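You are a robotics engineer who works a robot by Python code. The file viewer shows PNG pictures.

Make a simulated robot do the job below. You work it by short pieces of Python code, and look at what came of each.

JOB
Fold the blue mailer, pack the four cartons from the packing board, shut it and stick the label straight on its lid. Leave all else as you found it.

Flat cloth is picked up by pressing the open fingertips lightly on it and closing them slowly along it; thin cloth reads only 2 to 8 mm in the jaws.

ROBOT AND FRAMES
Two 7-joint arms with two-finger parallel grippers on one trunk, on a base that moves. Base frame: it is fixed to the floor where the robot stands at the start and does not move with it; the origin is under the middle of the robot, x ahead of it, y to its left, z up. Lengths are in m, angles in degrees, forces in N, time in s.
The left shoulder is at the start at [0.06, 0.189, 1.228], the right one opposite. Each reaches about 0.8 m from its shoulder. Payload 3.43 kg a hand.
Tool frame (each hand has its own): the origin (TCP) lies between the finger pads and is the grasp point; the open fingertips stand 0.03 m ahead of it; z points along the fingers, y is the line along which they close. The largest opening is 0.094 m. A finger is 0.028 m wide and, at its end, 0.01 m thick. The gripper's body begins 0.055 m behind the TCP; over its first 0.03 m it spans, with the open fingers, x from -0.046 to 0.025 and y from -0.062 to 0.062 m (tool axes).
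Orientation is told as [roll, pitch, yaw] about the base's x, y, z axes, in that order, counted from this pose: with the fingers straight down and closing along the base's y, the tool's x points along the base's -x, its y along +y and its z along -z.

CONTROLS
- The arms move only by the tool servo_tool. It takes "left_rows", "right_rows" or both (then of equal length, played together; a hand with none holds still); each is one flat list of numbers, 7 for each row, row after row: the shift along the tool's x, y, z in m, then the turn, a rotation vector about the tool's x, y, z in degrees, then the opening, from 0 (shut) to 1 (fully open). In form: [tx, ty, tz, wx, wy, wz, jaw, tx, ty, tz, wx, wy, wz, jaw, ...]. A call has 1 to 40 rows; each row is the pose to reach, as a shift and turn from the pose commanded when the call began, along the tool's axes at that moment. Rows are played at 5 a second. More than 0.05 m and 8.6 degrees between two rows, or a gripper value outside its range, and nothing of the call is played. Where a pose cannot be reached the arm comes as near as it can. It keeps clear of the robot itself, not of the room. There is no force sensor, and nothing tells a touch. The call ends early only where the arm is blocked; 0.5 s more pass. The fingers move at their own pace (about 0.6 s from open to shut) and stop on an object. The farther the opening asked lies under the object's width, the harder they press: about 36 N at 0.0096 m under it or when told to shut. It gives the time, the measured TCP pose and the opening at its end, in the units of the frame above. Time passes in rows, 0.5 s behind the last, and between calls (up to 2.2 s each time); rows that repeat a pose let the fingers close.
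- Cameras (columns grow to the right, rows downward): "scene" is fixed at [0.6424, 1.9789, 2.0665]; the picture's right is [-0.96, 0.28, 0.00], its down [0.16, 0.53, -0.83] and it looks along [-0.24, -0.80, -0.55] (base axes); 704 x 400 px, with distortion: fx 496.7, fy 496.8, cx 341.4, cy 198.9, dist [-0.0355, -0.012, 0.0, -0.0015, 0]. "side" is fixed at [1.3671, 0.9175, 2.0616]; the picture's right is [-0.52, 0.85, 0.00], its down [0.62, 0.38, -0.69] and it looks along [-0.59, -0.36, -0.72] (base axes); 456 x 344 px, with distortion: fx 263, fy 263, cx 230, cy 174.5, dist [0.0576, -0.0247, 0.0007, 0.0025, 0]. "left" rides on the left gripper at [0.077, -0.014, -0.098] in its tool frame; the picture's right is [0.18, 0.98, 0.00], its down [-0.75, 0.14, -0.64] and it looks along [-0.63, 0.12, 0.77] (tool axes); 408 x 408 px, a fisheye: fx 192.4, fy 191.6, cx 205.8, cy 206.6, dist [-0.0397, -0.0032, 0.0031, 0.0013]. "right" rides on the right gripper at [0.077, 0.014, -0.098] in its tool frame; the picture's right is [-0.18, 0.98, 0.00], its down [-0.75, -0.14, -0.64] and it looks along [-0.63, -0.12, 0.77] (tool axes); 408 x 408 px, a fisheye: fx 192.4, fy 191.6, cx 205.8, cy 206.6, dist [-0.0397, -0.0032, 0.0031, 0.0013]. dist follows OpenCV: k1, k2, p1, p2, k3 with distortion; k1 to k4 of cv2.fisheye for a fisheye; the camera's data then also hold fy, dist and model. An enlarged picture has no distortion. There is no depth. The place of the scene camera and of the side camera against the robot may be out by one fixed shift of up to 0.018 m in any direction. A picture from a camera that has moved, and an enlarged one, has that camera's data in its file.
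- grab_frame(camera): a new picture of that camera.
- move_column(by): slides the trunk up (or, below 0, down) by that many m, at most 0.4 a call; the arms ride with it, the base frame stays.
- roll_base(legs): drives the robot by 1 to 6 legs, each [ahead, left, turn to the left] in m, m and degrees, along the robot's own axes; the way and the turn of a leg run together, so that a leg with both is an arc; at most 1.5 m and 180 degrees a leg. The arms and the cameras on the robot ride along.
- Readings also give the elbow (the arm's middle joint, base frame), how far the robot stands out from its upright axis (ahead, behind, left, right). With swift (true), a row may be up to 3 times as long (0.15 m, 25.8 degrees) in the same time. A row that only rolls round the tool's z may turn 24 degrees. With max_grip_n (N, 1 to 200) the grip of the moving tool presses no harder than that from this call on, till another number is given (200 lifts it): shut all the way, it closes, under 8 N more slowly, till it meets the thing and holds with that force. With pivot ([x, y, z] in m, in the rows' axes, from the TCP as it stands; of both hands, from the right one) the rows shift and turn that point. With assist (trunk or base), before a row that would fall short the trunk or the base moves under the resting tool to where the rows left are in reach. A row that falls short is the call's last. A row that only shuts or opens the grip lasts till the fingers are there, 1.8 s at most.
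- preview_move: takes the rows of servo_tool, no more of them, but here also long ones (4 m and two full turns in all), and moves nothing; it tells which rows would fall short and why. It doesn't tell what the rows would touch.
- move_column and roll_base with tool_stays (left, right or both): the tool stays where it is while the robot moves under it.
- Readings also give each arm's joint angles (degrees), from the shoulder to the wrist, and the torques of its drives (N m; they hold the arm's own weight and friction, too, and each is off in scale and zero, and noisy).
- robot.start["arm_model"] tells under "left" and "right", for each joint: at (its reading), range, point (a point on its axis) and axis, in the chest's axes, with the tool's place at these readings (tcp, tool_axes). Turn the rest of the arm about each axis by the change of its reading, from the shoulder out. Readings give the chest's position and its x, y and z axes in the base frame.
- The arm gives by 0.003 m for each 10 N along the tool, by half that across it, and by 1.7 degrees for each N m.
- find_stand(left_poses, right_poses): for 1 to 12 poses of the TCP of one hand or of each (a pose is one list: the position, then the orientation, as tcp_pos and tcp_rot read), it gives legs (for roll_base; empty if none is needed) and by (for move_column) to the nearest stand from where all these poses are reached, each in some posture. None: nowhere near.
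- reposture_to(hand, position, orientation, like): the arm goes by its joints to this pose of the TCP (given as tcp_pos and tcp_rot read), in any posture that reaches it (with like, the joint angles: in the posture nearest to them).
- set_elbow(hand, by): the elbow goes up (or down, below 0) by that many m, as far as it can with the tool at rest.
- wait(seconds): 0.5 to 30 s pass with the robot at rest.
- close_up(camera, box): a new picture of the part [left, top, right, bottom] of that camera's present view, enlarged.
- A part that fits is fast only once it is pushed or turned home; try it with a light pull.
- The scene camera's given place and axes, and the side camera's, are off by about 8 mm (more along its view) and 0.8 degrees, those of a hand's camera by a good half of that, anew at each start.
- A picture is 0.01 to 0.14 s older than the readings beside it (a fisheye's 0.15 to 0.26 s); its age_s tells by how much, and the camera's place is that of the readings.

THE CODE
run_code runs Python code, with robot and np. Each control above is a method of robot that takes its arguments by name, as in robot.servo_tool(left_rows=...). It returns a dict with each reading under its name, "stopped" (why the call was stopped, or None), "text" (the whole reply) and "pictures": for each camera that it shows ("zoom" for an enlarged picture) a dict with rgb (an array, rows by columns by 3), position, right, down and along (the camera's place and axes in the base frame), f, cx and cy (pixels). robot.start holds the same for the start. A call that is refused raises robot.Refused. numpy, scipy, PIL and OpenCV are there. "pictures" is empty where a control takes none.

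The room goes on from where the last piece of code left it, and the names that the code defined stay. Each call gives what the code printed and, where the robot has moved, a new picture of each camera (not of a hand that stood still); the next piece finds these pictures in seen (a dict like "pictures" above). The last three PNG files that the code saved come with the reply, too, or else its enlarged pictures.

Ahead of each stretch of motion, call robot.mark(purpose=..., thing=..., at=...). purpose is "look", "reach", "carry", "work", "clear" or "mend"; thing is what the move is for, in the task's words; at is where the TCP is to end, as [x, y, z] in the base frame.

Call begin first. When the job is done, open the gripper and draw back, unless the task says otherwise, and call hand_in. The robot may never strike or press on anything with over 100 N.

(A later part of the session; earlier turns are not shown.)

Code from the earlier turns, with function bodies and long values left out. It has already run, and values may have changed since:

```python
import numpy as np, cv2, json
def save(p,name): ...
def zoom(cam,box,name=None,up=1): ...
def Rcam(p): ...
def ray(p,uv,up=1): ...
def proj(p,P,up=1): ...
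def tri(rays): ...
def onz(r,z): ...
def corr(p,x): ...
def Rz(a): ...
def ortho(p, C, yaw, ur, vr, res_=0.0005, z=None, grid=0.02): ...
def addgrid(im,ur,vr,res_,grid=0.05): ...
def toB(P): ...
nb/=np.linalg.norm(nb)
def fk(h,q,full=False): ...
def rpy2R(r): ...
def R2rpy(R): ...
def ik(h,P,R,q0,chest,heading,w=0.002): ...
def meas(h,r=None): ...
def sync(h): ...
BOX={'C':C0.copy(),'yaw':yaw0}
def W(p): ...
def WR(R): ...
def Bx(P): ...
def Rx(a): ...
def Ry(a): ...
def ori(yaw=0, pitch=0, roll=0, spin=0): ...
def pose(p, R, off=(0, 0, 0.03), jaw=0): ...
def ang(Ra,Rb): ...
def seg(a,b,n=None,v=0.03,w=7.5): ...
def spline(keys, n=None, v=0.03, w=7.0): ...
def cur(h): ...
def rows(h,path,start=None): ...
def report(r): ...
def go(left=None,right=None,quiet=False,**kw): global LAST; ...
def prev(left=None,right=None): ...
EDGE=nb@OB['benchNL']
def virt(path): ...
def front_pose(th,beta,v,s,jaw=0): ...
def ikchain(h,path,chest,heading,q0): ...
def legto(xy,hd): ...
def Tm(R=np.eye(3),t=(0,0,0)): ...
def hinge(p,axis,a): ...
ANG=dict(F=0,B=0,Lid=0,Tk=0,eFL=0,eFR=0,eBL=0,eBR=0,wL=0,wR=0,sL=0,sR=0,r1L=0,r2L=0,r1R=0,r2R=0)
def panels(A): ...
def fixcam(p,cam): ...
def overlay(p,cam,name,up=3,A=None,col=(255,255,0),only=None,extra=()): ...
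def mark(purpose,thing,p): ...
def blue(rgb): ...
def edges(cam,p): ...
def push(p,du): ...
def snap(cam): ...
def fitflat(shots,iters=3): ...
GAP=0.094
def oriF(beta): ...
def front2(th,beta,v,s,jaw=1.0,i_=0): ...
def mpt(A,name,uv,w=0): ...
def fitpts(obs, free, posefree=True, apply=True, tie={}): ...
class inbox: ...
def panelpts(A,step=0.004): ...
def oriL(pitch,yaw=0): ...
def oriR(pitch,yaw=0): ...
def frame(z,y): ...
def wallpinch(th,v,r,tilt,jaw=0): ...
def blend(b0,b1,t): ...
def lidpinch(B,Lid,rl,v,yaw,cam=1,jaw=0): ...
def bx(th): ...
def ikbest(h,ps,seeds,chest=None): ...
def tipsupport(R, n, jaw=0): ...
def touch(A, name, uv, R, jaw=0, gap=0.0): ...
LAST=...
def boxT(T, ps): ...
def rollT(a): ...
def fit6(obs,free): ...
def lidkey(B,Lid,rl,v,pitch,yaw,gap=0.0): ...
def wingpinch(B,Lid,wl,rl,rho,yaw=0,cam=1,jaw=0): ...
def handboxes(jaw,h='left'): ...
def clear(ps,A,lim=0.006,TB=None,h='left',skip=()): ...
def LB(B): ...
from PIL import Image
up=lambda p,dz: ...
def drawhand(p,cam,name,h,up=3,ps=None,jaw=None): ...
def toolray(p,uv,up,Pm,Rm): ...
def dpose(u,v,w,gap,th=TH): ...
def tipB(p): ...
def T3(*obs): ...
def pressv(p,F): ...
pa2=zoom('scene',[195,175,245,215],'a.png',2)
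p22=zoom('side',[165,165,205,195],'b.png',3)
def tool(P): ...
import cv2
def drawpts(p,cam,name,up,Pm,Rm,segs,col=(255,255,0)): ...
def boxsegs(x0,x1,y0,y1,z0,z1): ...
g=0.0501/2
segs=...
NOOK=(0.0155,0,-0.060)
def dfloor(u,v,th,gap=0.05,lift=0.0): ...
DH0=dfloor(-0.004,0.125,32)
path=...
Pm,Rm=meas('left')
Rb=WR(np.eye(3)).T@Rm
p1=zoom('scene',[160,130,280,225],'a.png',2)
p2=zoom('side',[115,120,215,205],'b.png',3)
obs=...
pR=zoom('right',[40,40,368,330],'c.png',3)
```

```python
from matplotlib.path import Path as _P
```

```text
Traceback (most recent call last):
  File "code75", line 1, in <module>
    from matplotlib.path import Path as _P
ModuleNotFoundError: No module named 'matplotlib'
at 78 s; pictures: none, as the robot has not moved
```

```python
import itertools
from scipy.spatial.transform import Rotation as Rot
def HBX(jaw,h):
    g=jaw*GAP/2; I=np.eye(3); L=[]
    for s in (1,-1):
        L.append(('tip',np.array([0,s*(g+0.0045),0.0165]),np.array([0.0135,0.0045,0.0135]),I))
        L.append(('fing',np.array([0,s*(g+0.0075),-0.0285]),np.array([0.014,0.008,0.0315]),I))
    L.append(('body',np.array([0,0,-0.082]),np.array([0.025,0.05,0.023]),I))
    L+= [b for b in handboxes(jaw,h) if b[0] in('gbox','wrist','cam')]
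    return L
def boxpts(c,hs,Rb,step=0.004):
    P=[]
    for ax in range(3):
        o=[i for i in range(3) if i!=ax]; n=max(2,int(2*hs[ax]/step)+1)
        for s1 in(1,-1):
            for s2 in(1,-1):
                p=np.zeros((n,3)); p[:,ax]=np.linspace(-hs[ax],hs[ax],n); p[:,o[0]]=s1*hs[o[0]]; p[:,o[1]]=s2*hs[o[1]]; P.append(p)
    return np.vstack(P)@Rb.T+c
def polysd(q,poly):
    a=poly; b=np.roll(poly,-1,0); e=b-a
    w=q[:,None,:]-a[None]; t=np.clip((w*e).sum(2)/(e*e).sum(1),0,1)
    d=np.linalg.norm(w-t[...,None]*e,axis=2).min(1)
    c=((a[None,:,1]>q[:,None,1])!=(b[None,:,1]>q[:,None,1]))&(q[:,None,0]<a[None,:,0]+(q[:,None,1]-a[None,:,1])*e[None,:,0]/np.where(e[None,:,1]==0,1e-12,e[None,:,1]))
    return np.where(c.sum(1)%2==1,-d,d)
def inB(ps):
    return Bx(ps[0]),WR(np.eye(3)).T@ps[1]
def gaps(ps,A,h,names=None,parts=None,PN=None):
    p,R=inB(ps); PN=PN or panels(A); out={}
    hb=[b for b in HBX(ps[2],h) if parts is None or b[0] in parts]
    hp=[boxpts(c,hs,Rb)@R.T+p for _,c,hs,Rb in hb]
    for nm,(poly,T) in PN.items():
        if names and nm not in names: continue
        Ti=np.linalg.inv(T); fl=(np.array(poly)@Ti[:3,:3].T+Ti[:3,3])[:,:2]
        ed=np.vstack([np.linspace(a,b,max(2,int(np.linalg.norm(b-a)/0.003))) for a,b in zip(fl,np.roll(fl,-1,0))])
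        ed=np.vstack([np.c_[ed,np.full(len(ed),z)] for z in(0,-0.003)])@T[:3,:3].T+T[:3,3]
        for (part,c,hs,Rb),pts in zip(hb,hp):
            q=pts@Ti[:3,:3].T+Ti[:3,3]; dz=np.abs(q[:,2]+0.0015)-0.0015
            if dz.min()>0.03: continue
            dp=polysd(q[:,:2],fl); d1=(np.hypot(np.maximum(dz,0),np.maximum(dp,0))+np.minimum(np.maximum(dz,dp),0)).min()
            l=np.abs(((ed-p)@R-c)@Rb)-hs; d2=(np.linalg.norm(np.maximum(l,0),axis=1)+np.minimum(l.max(1),0)).min()
            k=nm+'/'+part; out[k]=min(out.get(k,9),d1,d2)
    if not names:
        for (part,c,hs,Rb),pts in zip(hb,hp):
            w=np.array([W(x) for x in pts[::3]]); n_=w[:,:2]@nb[:2]-(EDGE+0.003); dz=w[:,2]-0.861
            d=(np.hypot(np.maximum(dz,0),np.maximum(-n_,0))+np.minimum(np.maximum(dz,-n_),0)).min(); k='table/'+part; out[k]=min(out.get(k,9),d)
    return out
def near(ps,A,h,lim=0.008): return {k:round(v*1000,1) for k,v in gaps(ps,A,h).items() if v<lim}
def oriS(th,psi=0,h='right'):
    t,p=np.radians([th,psi]); s=1 if h=='right' else -1
    z=np.array([np.sin(t)*np.sin(p),s*np.sin(t)*np.cos(p),-np.cos(t)]); x=np.array([-np.cos(p),s*np.sin(p),0])
    return np.c_[x,np.cross(z,x),z]
def lean_on(A,nm,uv,R,h,jaw=0,gap=0.0,side=-1,parts=('tip','fing')):
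    PN=panels(A); T=PN[nm][1]; c=T[:3,:3]@np.array([uv[0],uv[1],-0.0015])+T[:3,3]; n=side*T[:3,2]
    t=0.05
    for _ in range(25):
        ps=pose(c+n*t,R,jaw=jaw); g=gaps(ps,A,h,[nm],parts,PN); d=min(g.values()) if g else 0.02
        if abs(d-gap)<1e-4: break
        t-=(d-gap)
    return ps
AE=dict(ANG); AE.update(F=87.5,B=87.5,Lid=-19.5)
fe=[]
for a,th,psi in ((0,32,8),(22,32,5),(45,32,0),(68,32,-3),(90,32,-6),(112,32,-9),(135,32,-12),(157,32,-14),(173,32,-15)):
    A=dict(AE,eFR=a); ps=lean_on(A,'eFR',(-0.0785-0.036,-0.12-0.055),oriS(th,psi),'right'); fe.append(ps); print(a,tipB(ps),near(ps,A,'right'))
be=[]
for a,th,psi in ((-6,48,0),(20,48,0),(45,47,2),(68,45,7),(90,43,13),(112,41,19),(135,39,25),(157,38,29),(173,38,30)):
    A=dict(AE,eFR=86,eBR=a); ps=lean_on(A,'eBR',(0.0785+0.036,-0.12-0.055),oriS(th,psi),'right'); be.append(ps); print(a,tipB(ps),near(ps,A,'right'))
```

```text
0 [-0.0966 -0.175   0.0337] {'eFR/tip': np.float64(0.4), 'eFR/fing': np.float64(-0.0)}
22 [-0.0754 -0.1774  0.0347] {'eFR/tip': np.float64(-0.0), 'eFR/fing': np.float64(2.5)}
45 [-0.0529 -0.1706  0.0357] {'eFR/tip': np.float64(0.0), 'eFR/fing': np.float64(5.5)}
68 [-0.0344 -0.1538  0.0365] {'eFR/tip': np.float64(0.0)}
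90 [-0.0251 -0.1305  0.0369] {'eFR/tip': np.float64(0.0)}
112 [-0.0247 -0.1104  0.0369] {'eFR/tip': np.float64(0.0)}
135 [-0.0306 -0.0918  0.0366] {'eFR/tip': np.float64(0.0), 'eFR/fing': np.float64(7.9)}
157 [-0.0433 -0.0759  0.0361] {'eFR/tip': np.float64(-0.0), 'eFR/fing': np.float64(6.0)}
173 [-0.0569 -0.0674  0.0355] {'F/tip': np.float64(6.9), 'eFR/tip': np.float64(0.0), 'eFR/fing': np.float64(4.0)}
-6 [ 0.1044 -0.1727  0.0334] {'eBR/tip': np.float64(0.9), 'eBR/fing': np.float64(0.0)}
20 [ 0.0768 -0.1773  0.0346] {'eBR/tip': np.float64(0.0), 'eBR/fing': np.float64(4.4)}
45 [ 0.0523 -0.17    0.0357] {'eBR/tip': np.float64(0.0)}
68 [ 0.0343 -0.1533  0.0365] {'eBR/tip': np.float64(0.0)}
90 [ 0.0251 -0.131   0.0369] {'eBR/tip': np.float64(-0.0)}
112 [ 0.0258 -0.1076  0.0368] {'eBR/tip': np.float64(0.0)}
135 [ 0.0324 -0.09    0.0365] {'eBR/tip': np.float64(-0.0)}
157 [ 0.0447 -0.0753  0.036 ] {'eBR/tip': np.float64(0.0)}
173 [ 0.0572 -0.0674  0.0355] {'B/tip': np.float64(6.4), 'eBR/tip': np.float64(-0.0), 'eBR/fing': np.float64(7.6)}
at 78 s; pictures: none, as the robot has not moved
```

```python
c0=cur('right')
def withjaw(p,j): return (p[0],p[1],j)
def along(p,d): return (p[0]+p[1][:,2]*d,p[1],p[2])
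def shiftB(p,d): return (p[0]+WR(np.eye(3))@np.array(d,float),p[1],p[2])
def slerpR(Ra,Rb,t): return Ra@Rot.from_rotvec(t*Rot.from_matrix(Ra.T@Rb).as_rotvec()).as_matrix()
R0b=inB(c0)[1]; R1b=oriS(32,8)
print(np.round(R0b,2),np.degrees(Rot.from_matrix(R0b.T@R1b).as_rotvec()).round(1))
J=0.026/GAP
out=[withjaw(c0,J),withjaw(along(c0,-0.028),J),withjaw(along(c0,-0.060),J)]
print([tipB(p) for p in out])
def spinz(R,a): return R@Rot.from_euler('z',a,degrees=True).as_matrix()
tot=np.degrees(Rot.from_matrix(R0b.T@R1b).as_rotvec())
tr=[]
for t,p,j in ((0.08,(-0.083,-0.078,0.098),0.22),(0.17,(-0.092,-0.105,0.105),0.15),(0.26,(-0.100,-0.13,0.105),0.08)):
    pass
sp=[pose(p,slerpR(R0b,R1b,t),jaw=j) for t,p,j in ((0.09,(-0.084,-0.078,0.099),0.2),(0.5,(-0.105,-0.135,0.104),0.08),(0.85,(-0.113,-0.168,0.068),0),(1,(-0.106,-0.175,0.036),0))]
tr=spline([out[-1]]+sp,v=0.03,w=8.0)
print(len(tr))
fe2=fe[1:-1]+[lean_on(dict(AE,eFR=a),'eFR',(-0.0785-0.036,-0.12-0.055),oriS(32,-15),'right') for a in (169,175,168)]
fb=[lean_on(dict(AE,eFR=a),'eFR',(-0.0785-0.036,-0.12-0.055),oriS(th,psi),'right') for a,th,psi in ((145,33,-12),(120,35,-9),(98,37,-6))]
mid=spline([fb[-1],pose((-0.012,-0.150,0.038),oriS(40,-3)),pose((0.04,-0.205,0.038),oriS(45,0)),pose((0.085,-0.222,0.036),oriS(48,0)),pose((0.113,-0.205,0.034),oriS(48,0)),pose((0.111,-0.178,0.034),oriS(48,0))],v=0.033)
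be2=[lean_on(dict(AE,eBR=2),'eBR',(0.0785+0.036,-0.12-0.055),oriS(48,0),'right')]+be[1:-1]+[lean_on(dict(AE,eBR=a),'eBR',(0.0785+0.036,-0.12-0.055),oriS(38,30),'right') for a in (169,175,168)]
bb=[lean_on(dict(AE,eBR=a),'eBR',(0.0785+0.036,-0.12-0.055),oriS(th,psi),'right') for a,th,psi in ((145,40,30),(120,42,31),(98,44,32))]
ex=[pose((0.010,-0.150,0.038),oriS(46,34)),pose((-0.015,-0.175,0.038),oriS(48,36))]
P1=out+tr+fe2+fb; P2=mid+be2+bb+ex
print(len(P1),len(P2))
for p in out+tr: print(tipB(p),round(p[2],2),near(p,dict(AE,F=88.5),'right'))
for p in mid: print(tipB(p),near(p,dict(AE,eFR=86),'right'))
print(prev(right=P1))
qR=LAST.get('right_joints') if isinstance(LAST,dict) else None
print([k for k in LAST.keys()])
```

```text
[[-0.   -1.   -0.  ]
 [-0.84  0.    0.55]
 [-0.55  0.   -0.84]] [ 4.4 -2.8 96.5]
[array([-0.0803, -0.0284,  0.0264]), array([-0.0802, -0.0436,  0.0499]), array([-0.0801, -0.0611,  0.0767])]
13
29 23
[-0.0803 -0.0284  0.0264] 0.28 {'eFR/cam': np.float64(2.4)}
[-0.0802 -0.0436  0.0499] 0.28 {}
[-0.0801 -0.0611  0.0767] 0.28 {}
[-0.0834 -0.0758  0.0979] 0.21 {}
[-0.0873 -0.0882  0.1007] 0.17 {}
[-0.0916 -0.1     0.1021] 0.15 {}
[-0.096  -0.111   0.1031] 0.13 {}
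[-0.1002 -0.1212  0.1037] 0.11 {}
[-0.1036 -0.1306  0.104 ] 0.09 {}
[-0.1064 -0.1393  0.1033] 0.07 {}
[-0.1096 -0.1477  0.0985] 0.05 {}
[-0.1125 -0.1556  0.0903] 0.02 {}
[-0.114  -0.1624  0.0798] 0.01 {}
[-0.1131 -0.1678  0.0686] 0.0 {}
[-0.1102 -0.1719  0.0543] 0.0 {}
[-0.106 -0.175  0.036] 0.0 {}
[-0.0126 -0.1491  0.038 ] {}
[ 0.0063 -0.1737  0.0383] {}
[ 0.0287 -0.1956  0.0382] {}
[ 0.0537 -0.2146  0.0376] {}
[ 0.0835 -0.2228  0.0361] {}
[ 0.1106 -0.2065  0.0341] {}
[ 0.111 -0.178  0.034] {'eBR/tip': np.float64(6.6), 'eBR/fing': np.float64(6.0)}
right hand would fall short: row 13, 14, 15, 16, 17, 18, 19, 20, 21, 22, 23, 24, 25, 26, 27, 28, 29 (row 13: the arm would meet the robot's body; short by 0.005 m and 3.0 degrees; another posture of the arm reaches the last pose; with assist the robot looks for a place from which the rows are in reach)
['stopped', 'text', 'time', 'left_tcp_pos', 'left_tcp_rot', 'left_finger_gap', 'left_joint angles', 'left_joint torques', 'left_elbow', 'right_tcp_pos', 'right_tcp_rot', 'right_finger_gap', 'right_joint angles', 'right_joint torques', 'right_elbow', "left joints allow a turn about the tool's z of", 'trunk travel left (down, up)', 'robot x, y, heading', 'stands out', 'chest position', 'chest axes', 'pictures']
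at 78 s; pictures: scene, side
```

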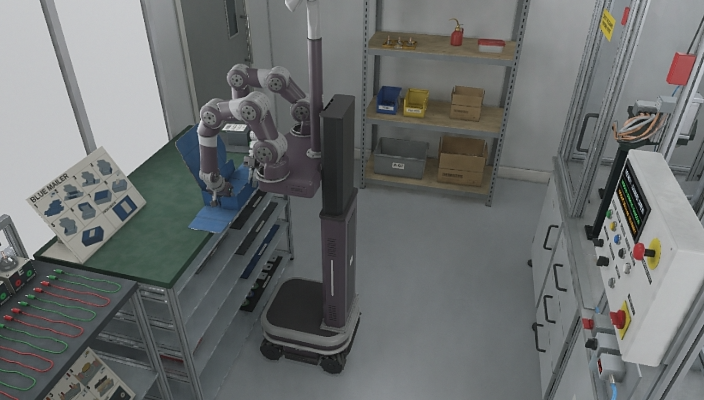

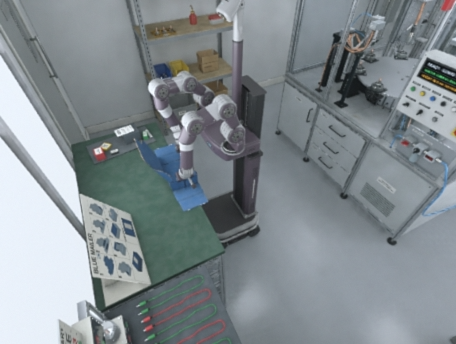

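```python
def oS(th,psi=0,spin=0,h='right'): return spinz(oriS(th,psi,h),spin)
uvF=(-0.0785-0.036,-0.12-0.055); uvB=(0.0785+0.036,-0.12-0.055)
LF=lambda a,th,psi,sp: lean_on(dict(AE,eFR=a),'eFR',uvF,oS(th,psi,sp),'right')
LBk=lambda a,th,psi,sp: lean_on(dict(AE,eBR=a),'eBR',uvB,oS(th,psi,sp),'right')
tr=[pose(p,oS(33,psi,-90),jaw=j) for p,psi,j in (((-0.088,-0.082,0.095),2,0.18),((-0.105,-0.112,0.090),4,0.03),((-0.111,-0.146,0.066),6,0),((-0.106,-0.171,0.040),8,0))]
fs=[(5,33,7,-90),(25,33,4,-89),(47,33,1,-86),(69,33,-2,-83),(91,33,-5,-79),(113,33,-8,-75),(135,33,-11,-71),(156,33,-13,-68),(169,33,-14,-66),(175,33,-14,-65),(168,33,-14,-63),(145,34,-12,-59),(120,36,-9,-55),(98,38,-6,-50)]
fe2=[LF(*x) for x in fs]
for x,p in zip(fs,fe2): print(x[0],tipB(p),near(p,dict(AE,eFR=x[0]),'right',0.005))
mid=[pose(p,oS(*o)) for p,o in (((-0.012,-0.150,0.038),(40,-4,-45)),((0.012,-0.180,0.038),(42,-2,-40)),((0.042,-0.208,0.038),(44,0,-35)),((0.080,-0.224,0.036),(46,0,-30)),((0.111,-0.208,0.034),(48,0,-25)),((0.112,-0.180,0.034),(48,0,-21)))]
bs=[(0,48,0,-18),(22,48,0,-14),(45,47,2,-10),(68,45,7,-7),(90,43,13,-5),(112,41,19,-3),(135,39,25,-1),(156,38,29,0),(169,38,30,0),(175,38,30,0),(168,38,30,0),(145,40,30,0),(120,42,31,0),(98,44,32,0)]
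be2=[LBk(*x) for x in bs]
for p in tr: print(tipB(p),near(p,dict(AE,F=87.5),'right'))
for p in mid: print(tipB(p),near(p,dict(AE,eFR=86),'right'))
for x,p in zip(bs,be2): print(x[0],tipB(p),near(p,dict(AE,eFR=86,eBR=x[0]),'right',0.008))
P1=out+tr+fe2; P2=mid+be2+ex
def steps(P,start):
    Q=[start]+P
    return max(np.linalg.norm(a[0]-b[0]) for a,b in zip(Q,Q[1:])),max(np.degrees(Rot.from_matrix(a[1].T@b[1]).magnitude()) for a,b in zip(Q,Q[1:]))
print(len(P1),len(P2),steps(P1+P2,c0))
print(prev(right=(P1+P2)[:38]+[P2[-1]]))
```

```text
5 [-0.0925 -0.1763  0.0339] {'eFR/tip': np.float64(4.4), 'eFR/fing': np.float64(0.0)}
25 [-0.0707 -0.1763  0.0349] {'eFR/tip': np.float64(0.0), 'eFR/fing': np.float64(0.9)}
47 [-0.051  -0.1695  0.0357] {'eFR/tip': np.float64(-0.0)}
69 [-0.0342 -0.1539  0.0365] {'eFR/tip': np.float64(0.0)}
91 [-0.0249 -0.1326  0.0369] {'eFR/tip': np.float64(-0.0)}
113 [-0.0236 -0.1125  0.0369] {'eFR/tip': np.float64(0.0)}
135 [-0.031  -0.0913  0.0366] {'eFR/tip': np.float64(0.0)}
156 [-0.047  -0.0746  0.0359] {'eFR/tip': np.float64(0.0), 'eFR/fing': np.float64(3.7)}
169 [-0.0588 -0.0681  0.0354] {'eFR/tip': np.float64(-0.0), 'eFR/fing': np.float64(0.9)}
175 [-0.0623 -0.0663  0.0352] {'F/tip': np.float64(4.4), 'F/fing': np.float64(2.6), 'eFR/tip': np.float64(0.6), 'eFR/fing': np.float64(-0.0)}
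168 [-0.0574 -0.0686  0.0355] {'eFR/tip': np.float64(0.0), 'eFR/fing': np.float64(1.1)}
145 [-0.0391 -0.0816  0.0363] {'eFR/tip': np.float64(0.0)}
120 [-0.0258 -0.1041  0.0368] {'eFR/tip': np.float64(0.0)}
98 [-0.0237 -0.1263  0.0369] {'eFR/tip': np.float64(0.0)}
[-0.088 -0.082  0.095] {}
[-0.105 -0.112  0.09 ] {}
[-0.111 -0.146  0.066] {}
[-0.106 -0.171  0.04 ] {}
[-0.012 -0.15   0.038] {}
[ 0.012 -0.18   0.038] {}
[ 0.042 -0.208  0.038] {}
[ 0.08  -0.224  0.036] {}
[ 0.111 -0.208  0.034] {}
[ 0.112 -0.18   0.034] {'eBR/tip': np.float64(5.6), 'eBR/fing': np.float64(2.5)}
0 [ 0.1008 -0.175   0.0336] {'eBR/tip': np.float64(2.8), 'eBR/fing': np.float64(0.1)}
22 [ 0.0754 -0.1774  0.0347] {'eBR/tip': np.float64(-0.0), 'eBR/fing': np.float64(3.3)}
45 [ 0.0522 -0.1699  0.0357] {'eBR/tip': np.float64(-0.0)}
68 [ 0.034  -0.1528  0.0365] {'eBR/tip': np.float64(0.0)}
90 [ 0.0251 -0.1303  0.0369] {'eBR/tip': np.float64(-0.0)}
112 [ 0.0256 -0.1081  0.0368] {'eBR/tip': np.float64(0.0)}
135 [ 0.0323 -0.09    0.0366] {'eBR/tip': np.float64(-0.0)}
156 [ 0.044  -0.0759  0.036 ] {'eBR/tip': np.float64(0.0)}
169 [ 0.0538 -0.0691  0.0356] {'eBR/tip': np.float64(-0.0)}
175 [ 0.059  -0.0666  0.0354] {'B/tip': np.float64(4.6), 'eBR/tip': np.float64(-0.0), 'eBR/fing': np.float64(7.3)}
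168 [ 0.053  -0.0695  0.0356] {'eBR/tip': np.float64(0.0)}
145 [ 0.0377 -0.0825  0.0363] {'eBR/tip': np.float64(-0.0)}
120 [ 0.0283 -0.0997  0.0367] {'eFR/fing': np.float64(2.7), 'eBR/tip': np.float64(0.0)}
98 [ 0.0239 -0.1251  0.0369] {'eBR/tip': np.float64(0.0)}
21 22 (np.float64(0.04209231495369113), np.float64(7.8981280411967))
every row is in reach
at 78 s; pictures: scene, side
```

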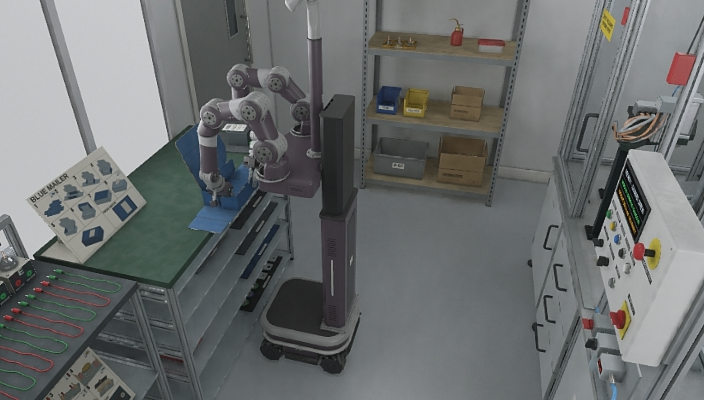

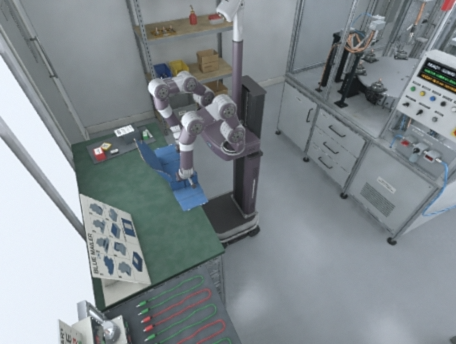

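```python
LH=shiftB(cur('left'),(-0.004,0,0))
Pr_=[c0]+out+tr
mark('reach','front-right ear of the mailer',tr[-1])
r=go([LH]*len(Pr_),Pr_)
Pm,Rm=meas('left'); Rb=inB((Pm,Rm))[1]
print('pitch',np.degrees(np.arctan2(-Rb[1,2],-Rb[2,2])),'roll',np.degrees(np.arcsin(Rb[2,1])),np.round(Bx(Pm+Rm@np.array(NOOK)),4))
p1=zoom('scene',[160,130,280,225],'a.png',2)
p2=zoom('side',[115,120,215,205],'b.png',3)
pL=zoom('left',[70,60,350,300],'c.png',3)
overlay(p1,'scene','a.png',2,AE); overlay(p2,'side','b.png',3,AE)
```

```text
left tip(B) [-0.0086  0.0637  0.005 ] err mm [-0.8  0.7  6. ] deg 1.5 gap 0.0502 q [0.0, 15.1, 77.4, 79.8, -100.8, -31.2, 14.0] tq [-0.3, -1.44, -2.37, 0.62, 0.11, 0.66, -0.26]
right tip(B) [-0.1072 -0.1706  0.0399] err mm [-1.3  0.4 -0.2] deg 0.2 gap 0.0002 q [33.4, 39.6, 31.5, 130.9, -79.7, -29.9, -42.4] tq [0.17, -9.47, -4.29, 2.02, -0.32, -0.44, 0.05]
t 81.0 stopped None chest [0.2873, 0.2324, 1.2232] [0.2876, 0.2308, -32.0]
pitch 30.601601344120578 roll 0.5164427702388329 [-0.0093  0.1229  0.0746]
at 81 s; pictures: scene, right, left, side, c.png, a.png, b.png
```

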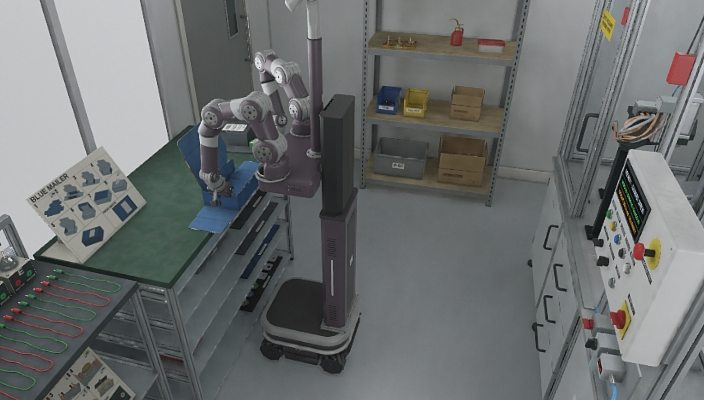

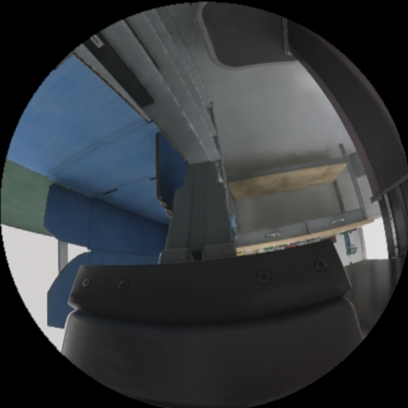

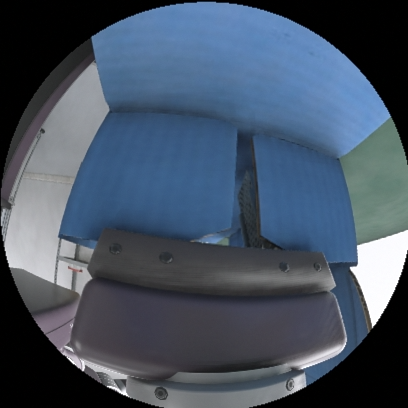

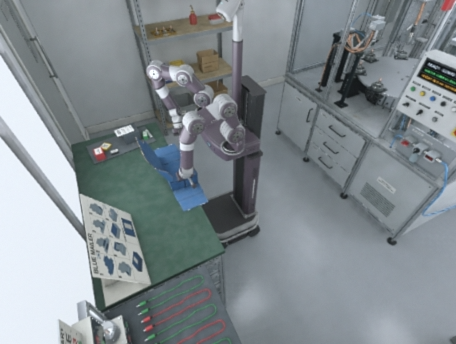

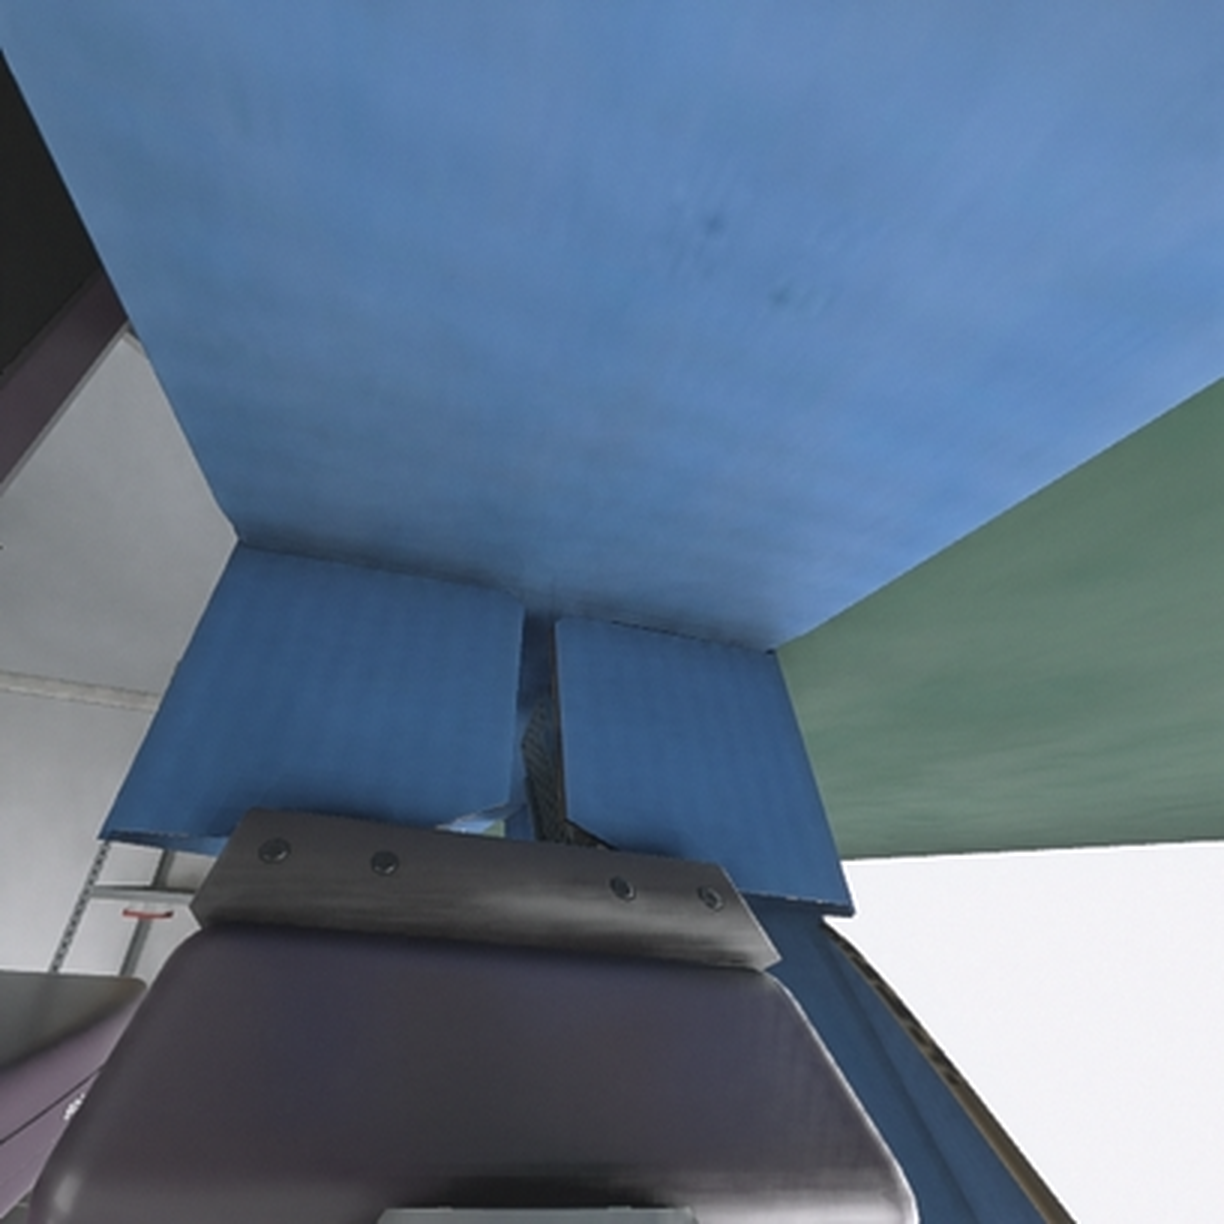

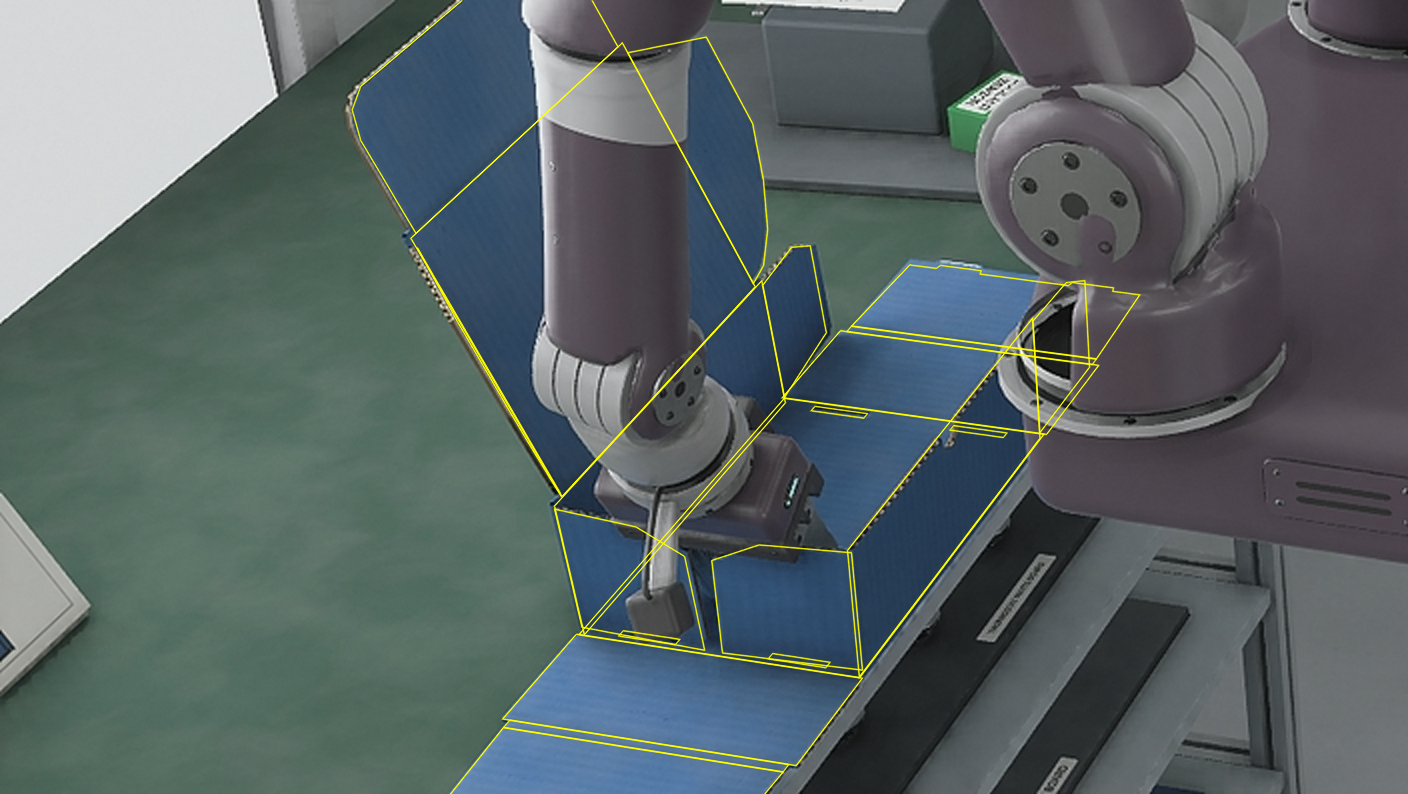

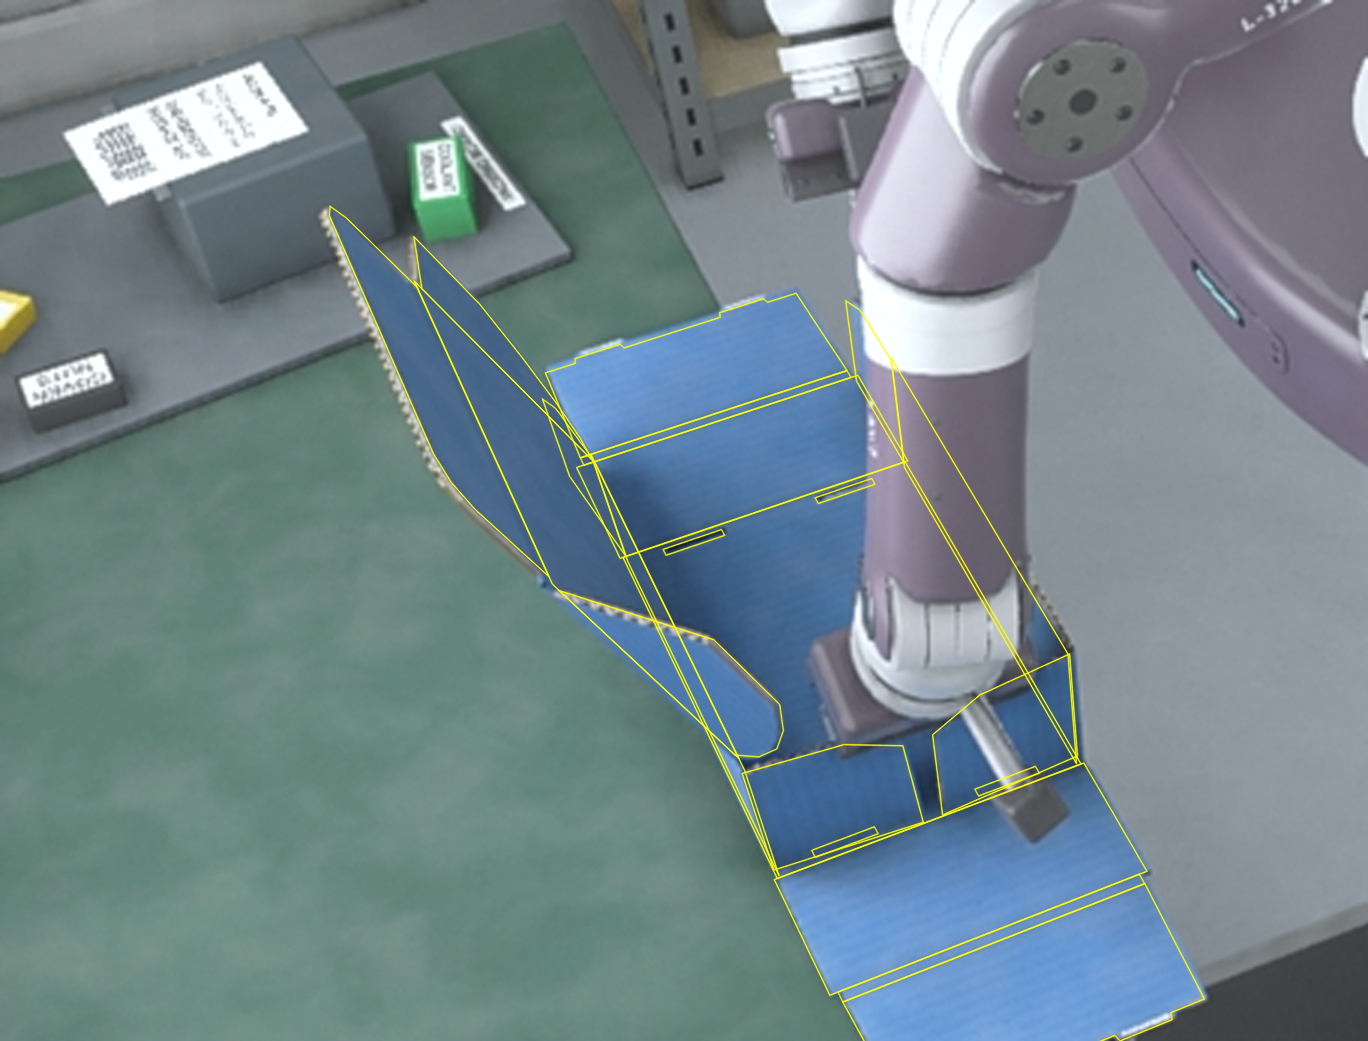

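```python
ANG.update(F=87.3,B=87,Lid=-19.5)
mark('work','front-right ear of the mailer',fe2[9])
r=go(right=fe2+mid[:-1])
Pm,Rm=meas('left'); print(np.round(Bx(Pm+Rm@np.array(NOOK)),4))
p1=zoom('scene',[160,130,280,225],'a.png',2)
p2=zoom('side',[115,120,215,205],'b.png',3)
pR=zoom('right',[40,40,368,330],'c.png',3)
ANG['eFR']=86
overlay(p1,'scene','a.png',2,ANG); overlay(p2,'side','b.png',3,ANG); overlay(pR,'right','c.png',3,ANG)
```

```text
left tip(B) [-0.0083  0.0636  0.0049] err mm [-0.5  0.6  5.9] deg 1.5 gap 0.0502 q [0.0, 15.1, 77.4, 79.8, -100.8, -31.3, 14.1] tq [0.04, -1.36, -2.25, 0.45, -0.11, 0.67, -0.28]
right tip(B) [ 0.1124 -0.2096  0.0359] err mm [ 1.5 -1.7  1.8] deg 0.3 gap 0.0002 q [25.1, 74.4, -7.1, 91.4, -129.5, -59.9, 87.4] tq [0.49, -16.15, -8.19, -1.6, 0.24, -0.63, -0.01]
t 85.3 stopped None chest [0.2877, 0.2322, 1.2233] [0.2876, 0.2308, -32.0]
[-0.009   0.1228  0.0745]
at 85 s; pictures: scene, right, side, a.png, b.png, c.png
```

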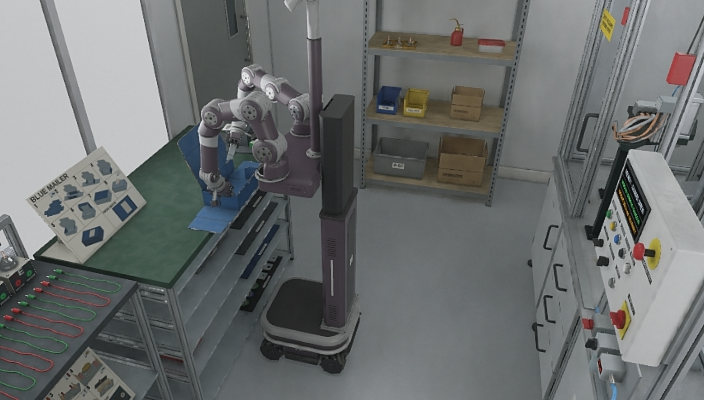

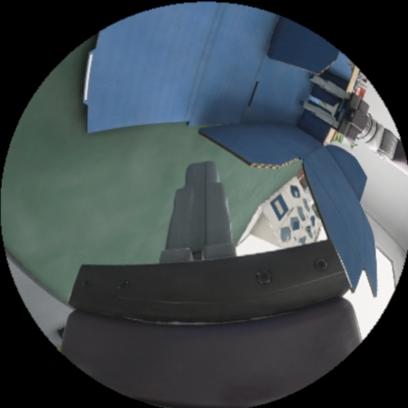

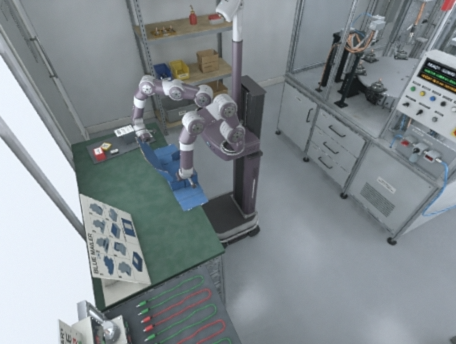

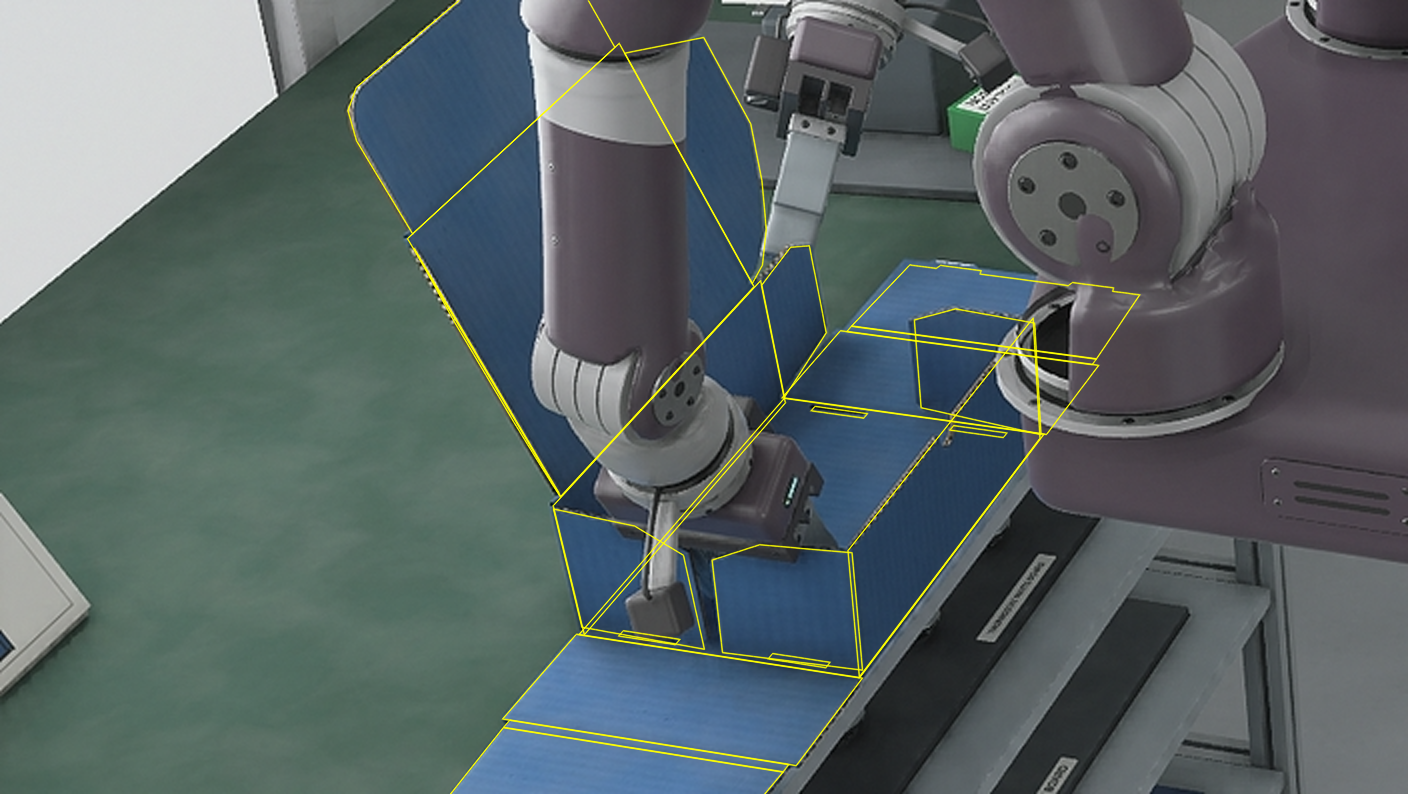

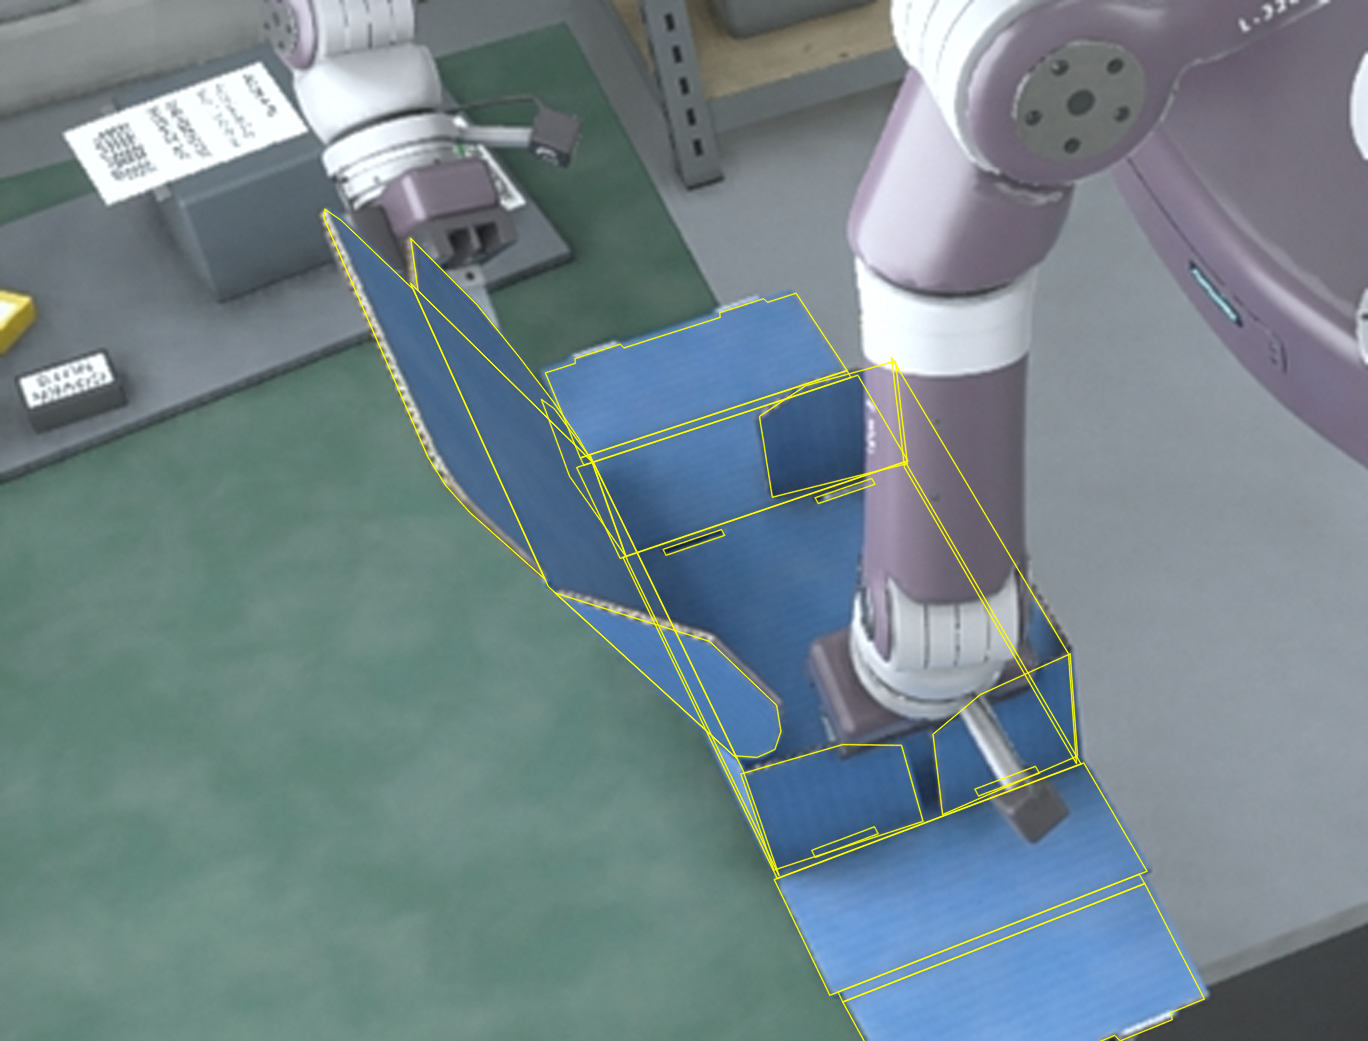

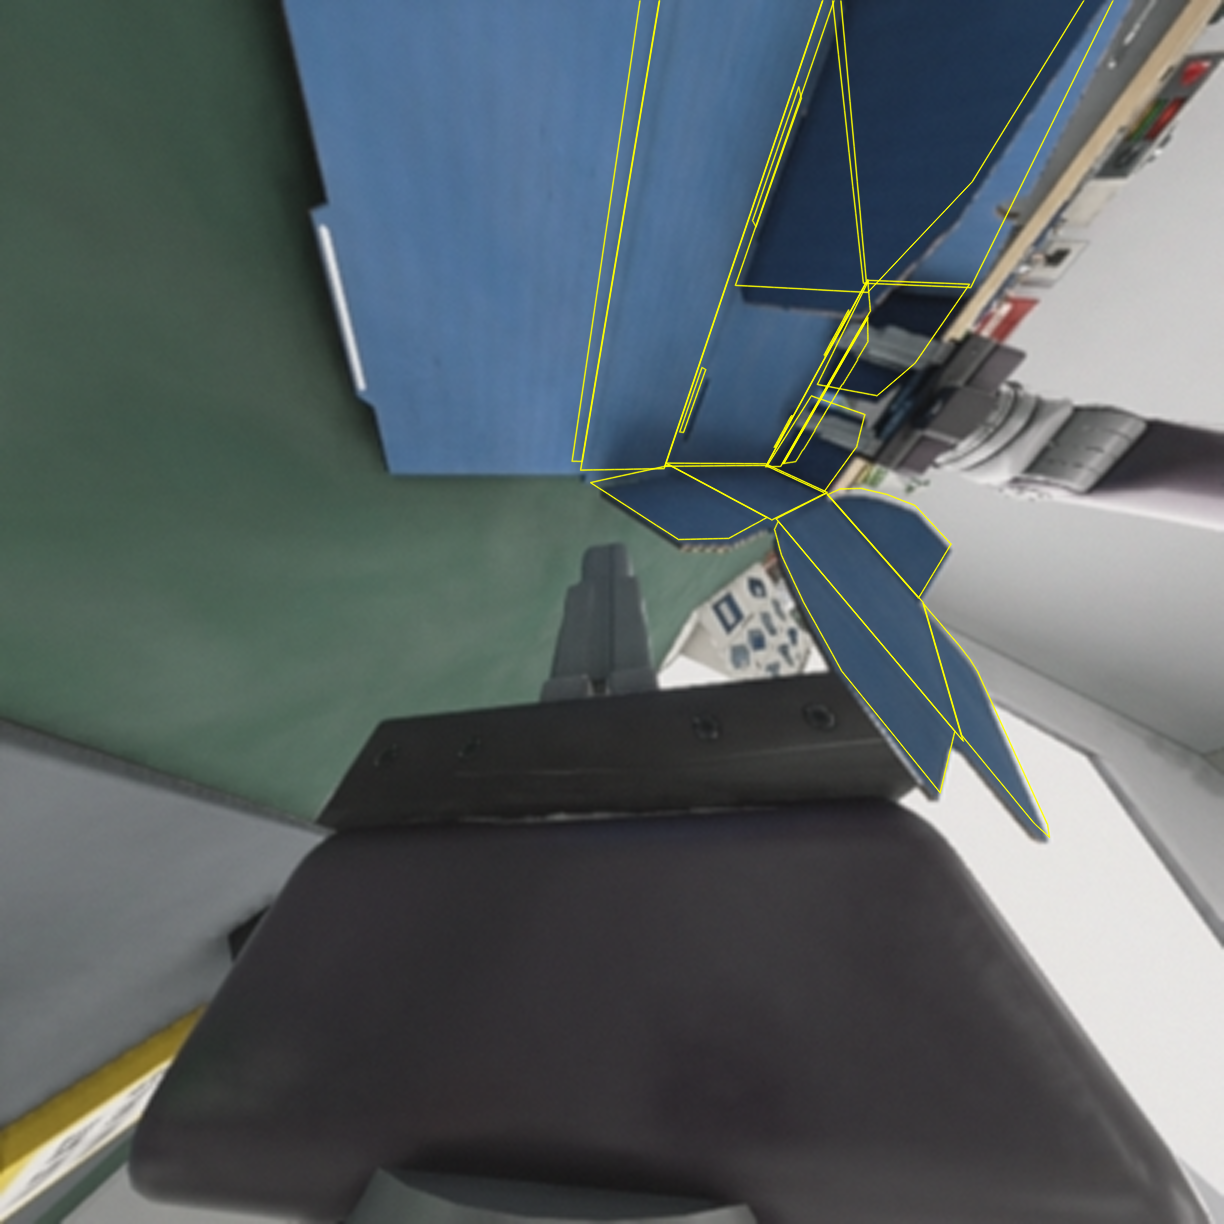

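```python
def yawbox(d,about=(0,0.07,0)):
    P=W(np.array(about,float)); BOX['yaw']=BOX['yaw']+d; BOX['C']=BOX['C']+(P-W(np.array(about,float)))
yawbox(0.4)
AE.update(F=87.3,B=87)
bs=[(0,48,0,-18),(22,48,0,-14),(45,47,2,-10),(68,45,7,-7),(90,43,13,-5),(112,41,19,-3),(135,39,24,-1),(156,38,28,0),(169,38,29,0),(175.5,38,29,0),(168,38,28,0),(145,40,25,0),(120,42,22,0),(98,44,24,0)]
be2=[LBk(*x) for x in bs]
ex=[pose((0.014,-0.152,0.038),oriS(46,28)),pose((-0.012,-0.178,0.038),oriS(48,33))]
P2=[pose((0.114,-0.182,0.034),oS(48,0,-21))]+be2+ex
print(steps(P2,cur('right')),prev(right=P2))
mark('work','back-right ear of the mailer',be2[9])
r=go(right=P2)
Pm,Rm=meas('left'); print(np.round(Bx(Pm+Rm@np.array(NOOK)),4))
p1=zoom('scene',[160,130,280,225],'a.png',2)
p2=zoom('side',[115,120,215,205],'b.png',3)
pR=zoom('right',[40,40,368,330],'c.png',3)
ANG['eBR']=86
overlay(p1,'scene','a.png',2,ANG); overlay(p2,'side','b.png',3,ANG); overlay(pR,'right','c.png',3,ANG)
```

```text
(np.float64(0.03798411241300777), np.float64(7.863248785649045)) every row is in reach
left tip(B) [-0.0082  0.0636  0.0049] err mm [-0.4  0.6  5.9] deg 1.3 gap 0.0496 q [0.1, 15.4, 77.2, 79.7, -101.1, -31.5, 14.2] tq [-0.37, -2.27, -2.4, 0.64, 0.11, 1.12, -0.31]
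right tip(B) [-0.0107 -0.1783  0.0378] err mm [ 1.2 -0.5 -0.4] deg 0.5 gap 0.0002 q [36.1, 56.5, 17.3, 127.8, -75.6, -50.4, 61.6] tq [-0.54, -11.69, -4.75, 1.8, -0.34, -0.68, 0.08]
t 89.2 stopped None chest [0.2874, 0.232, 1.2232] [0.2877, 0.2308, -32.0]
[-0.0085  0.123   0.0743]
at 89 s; pictures: scene, right, side, a.png, b.png, c.png
```

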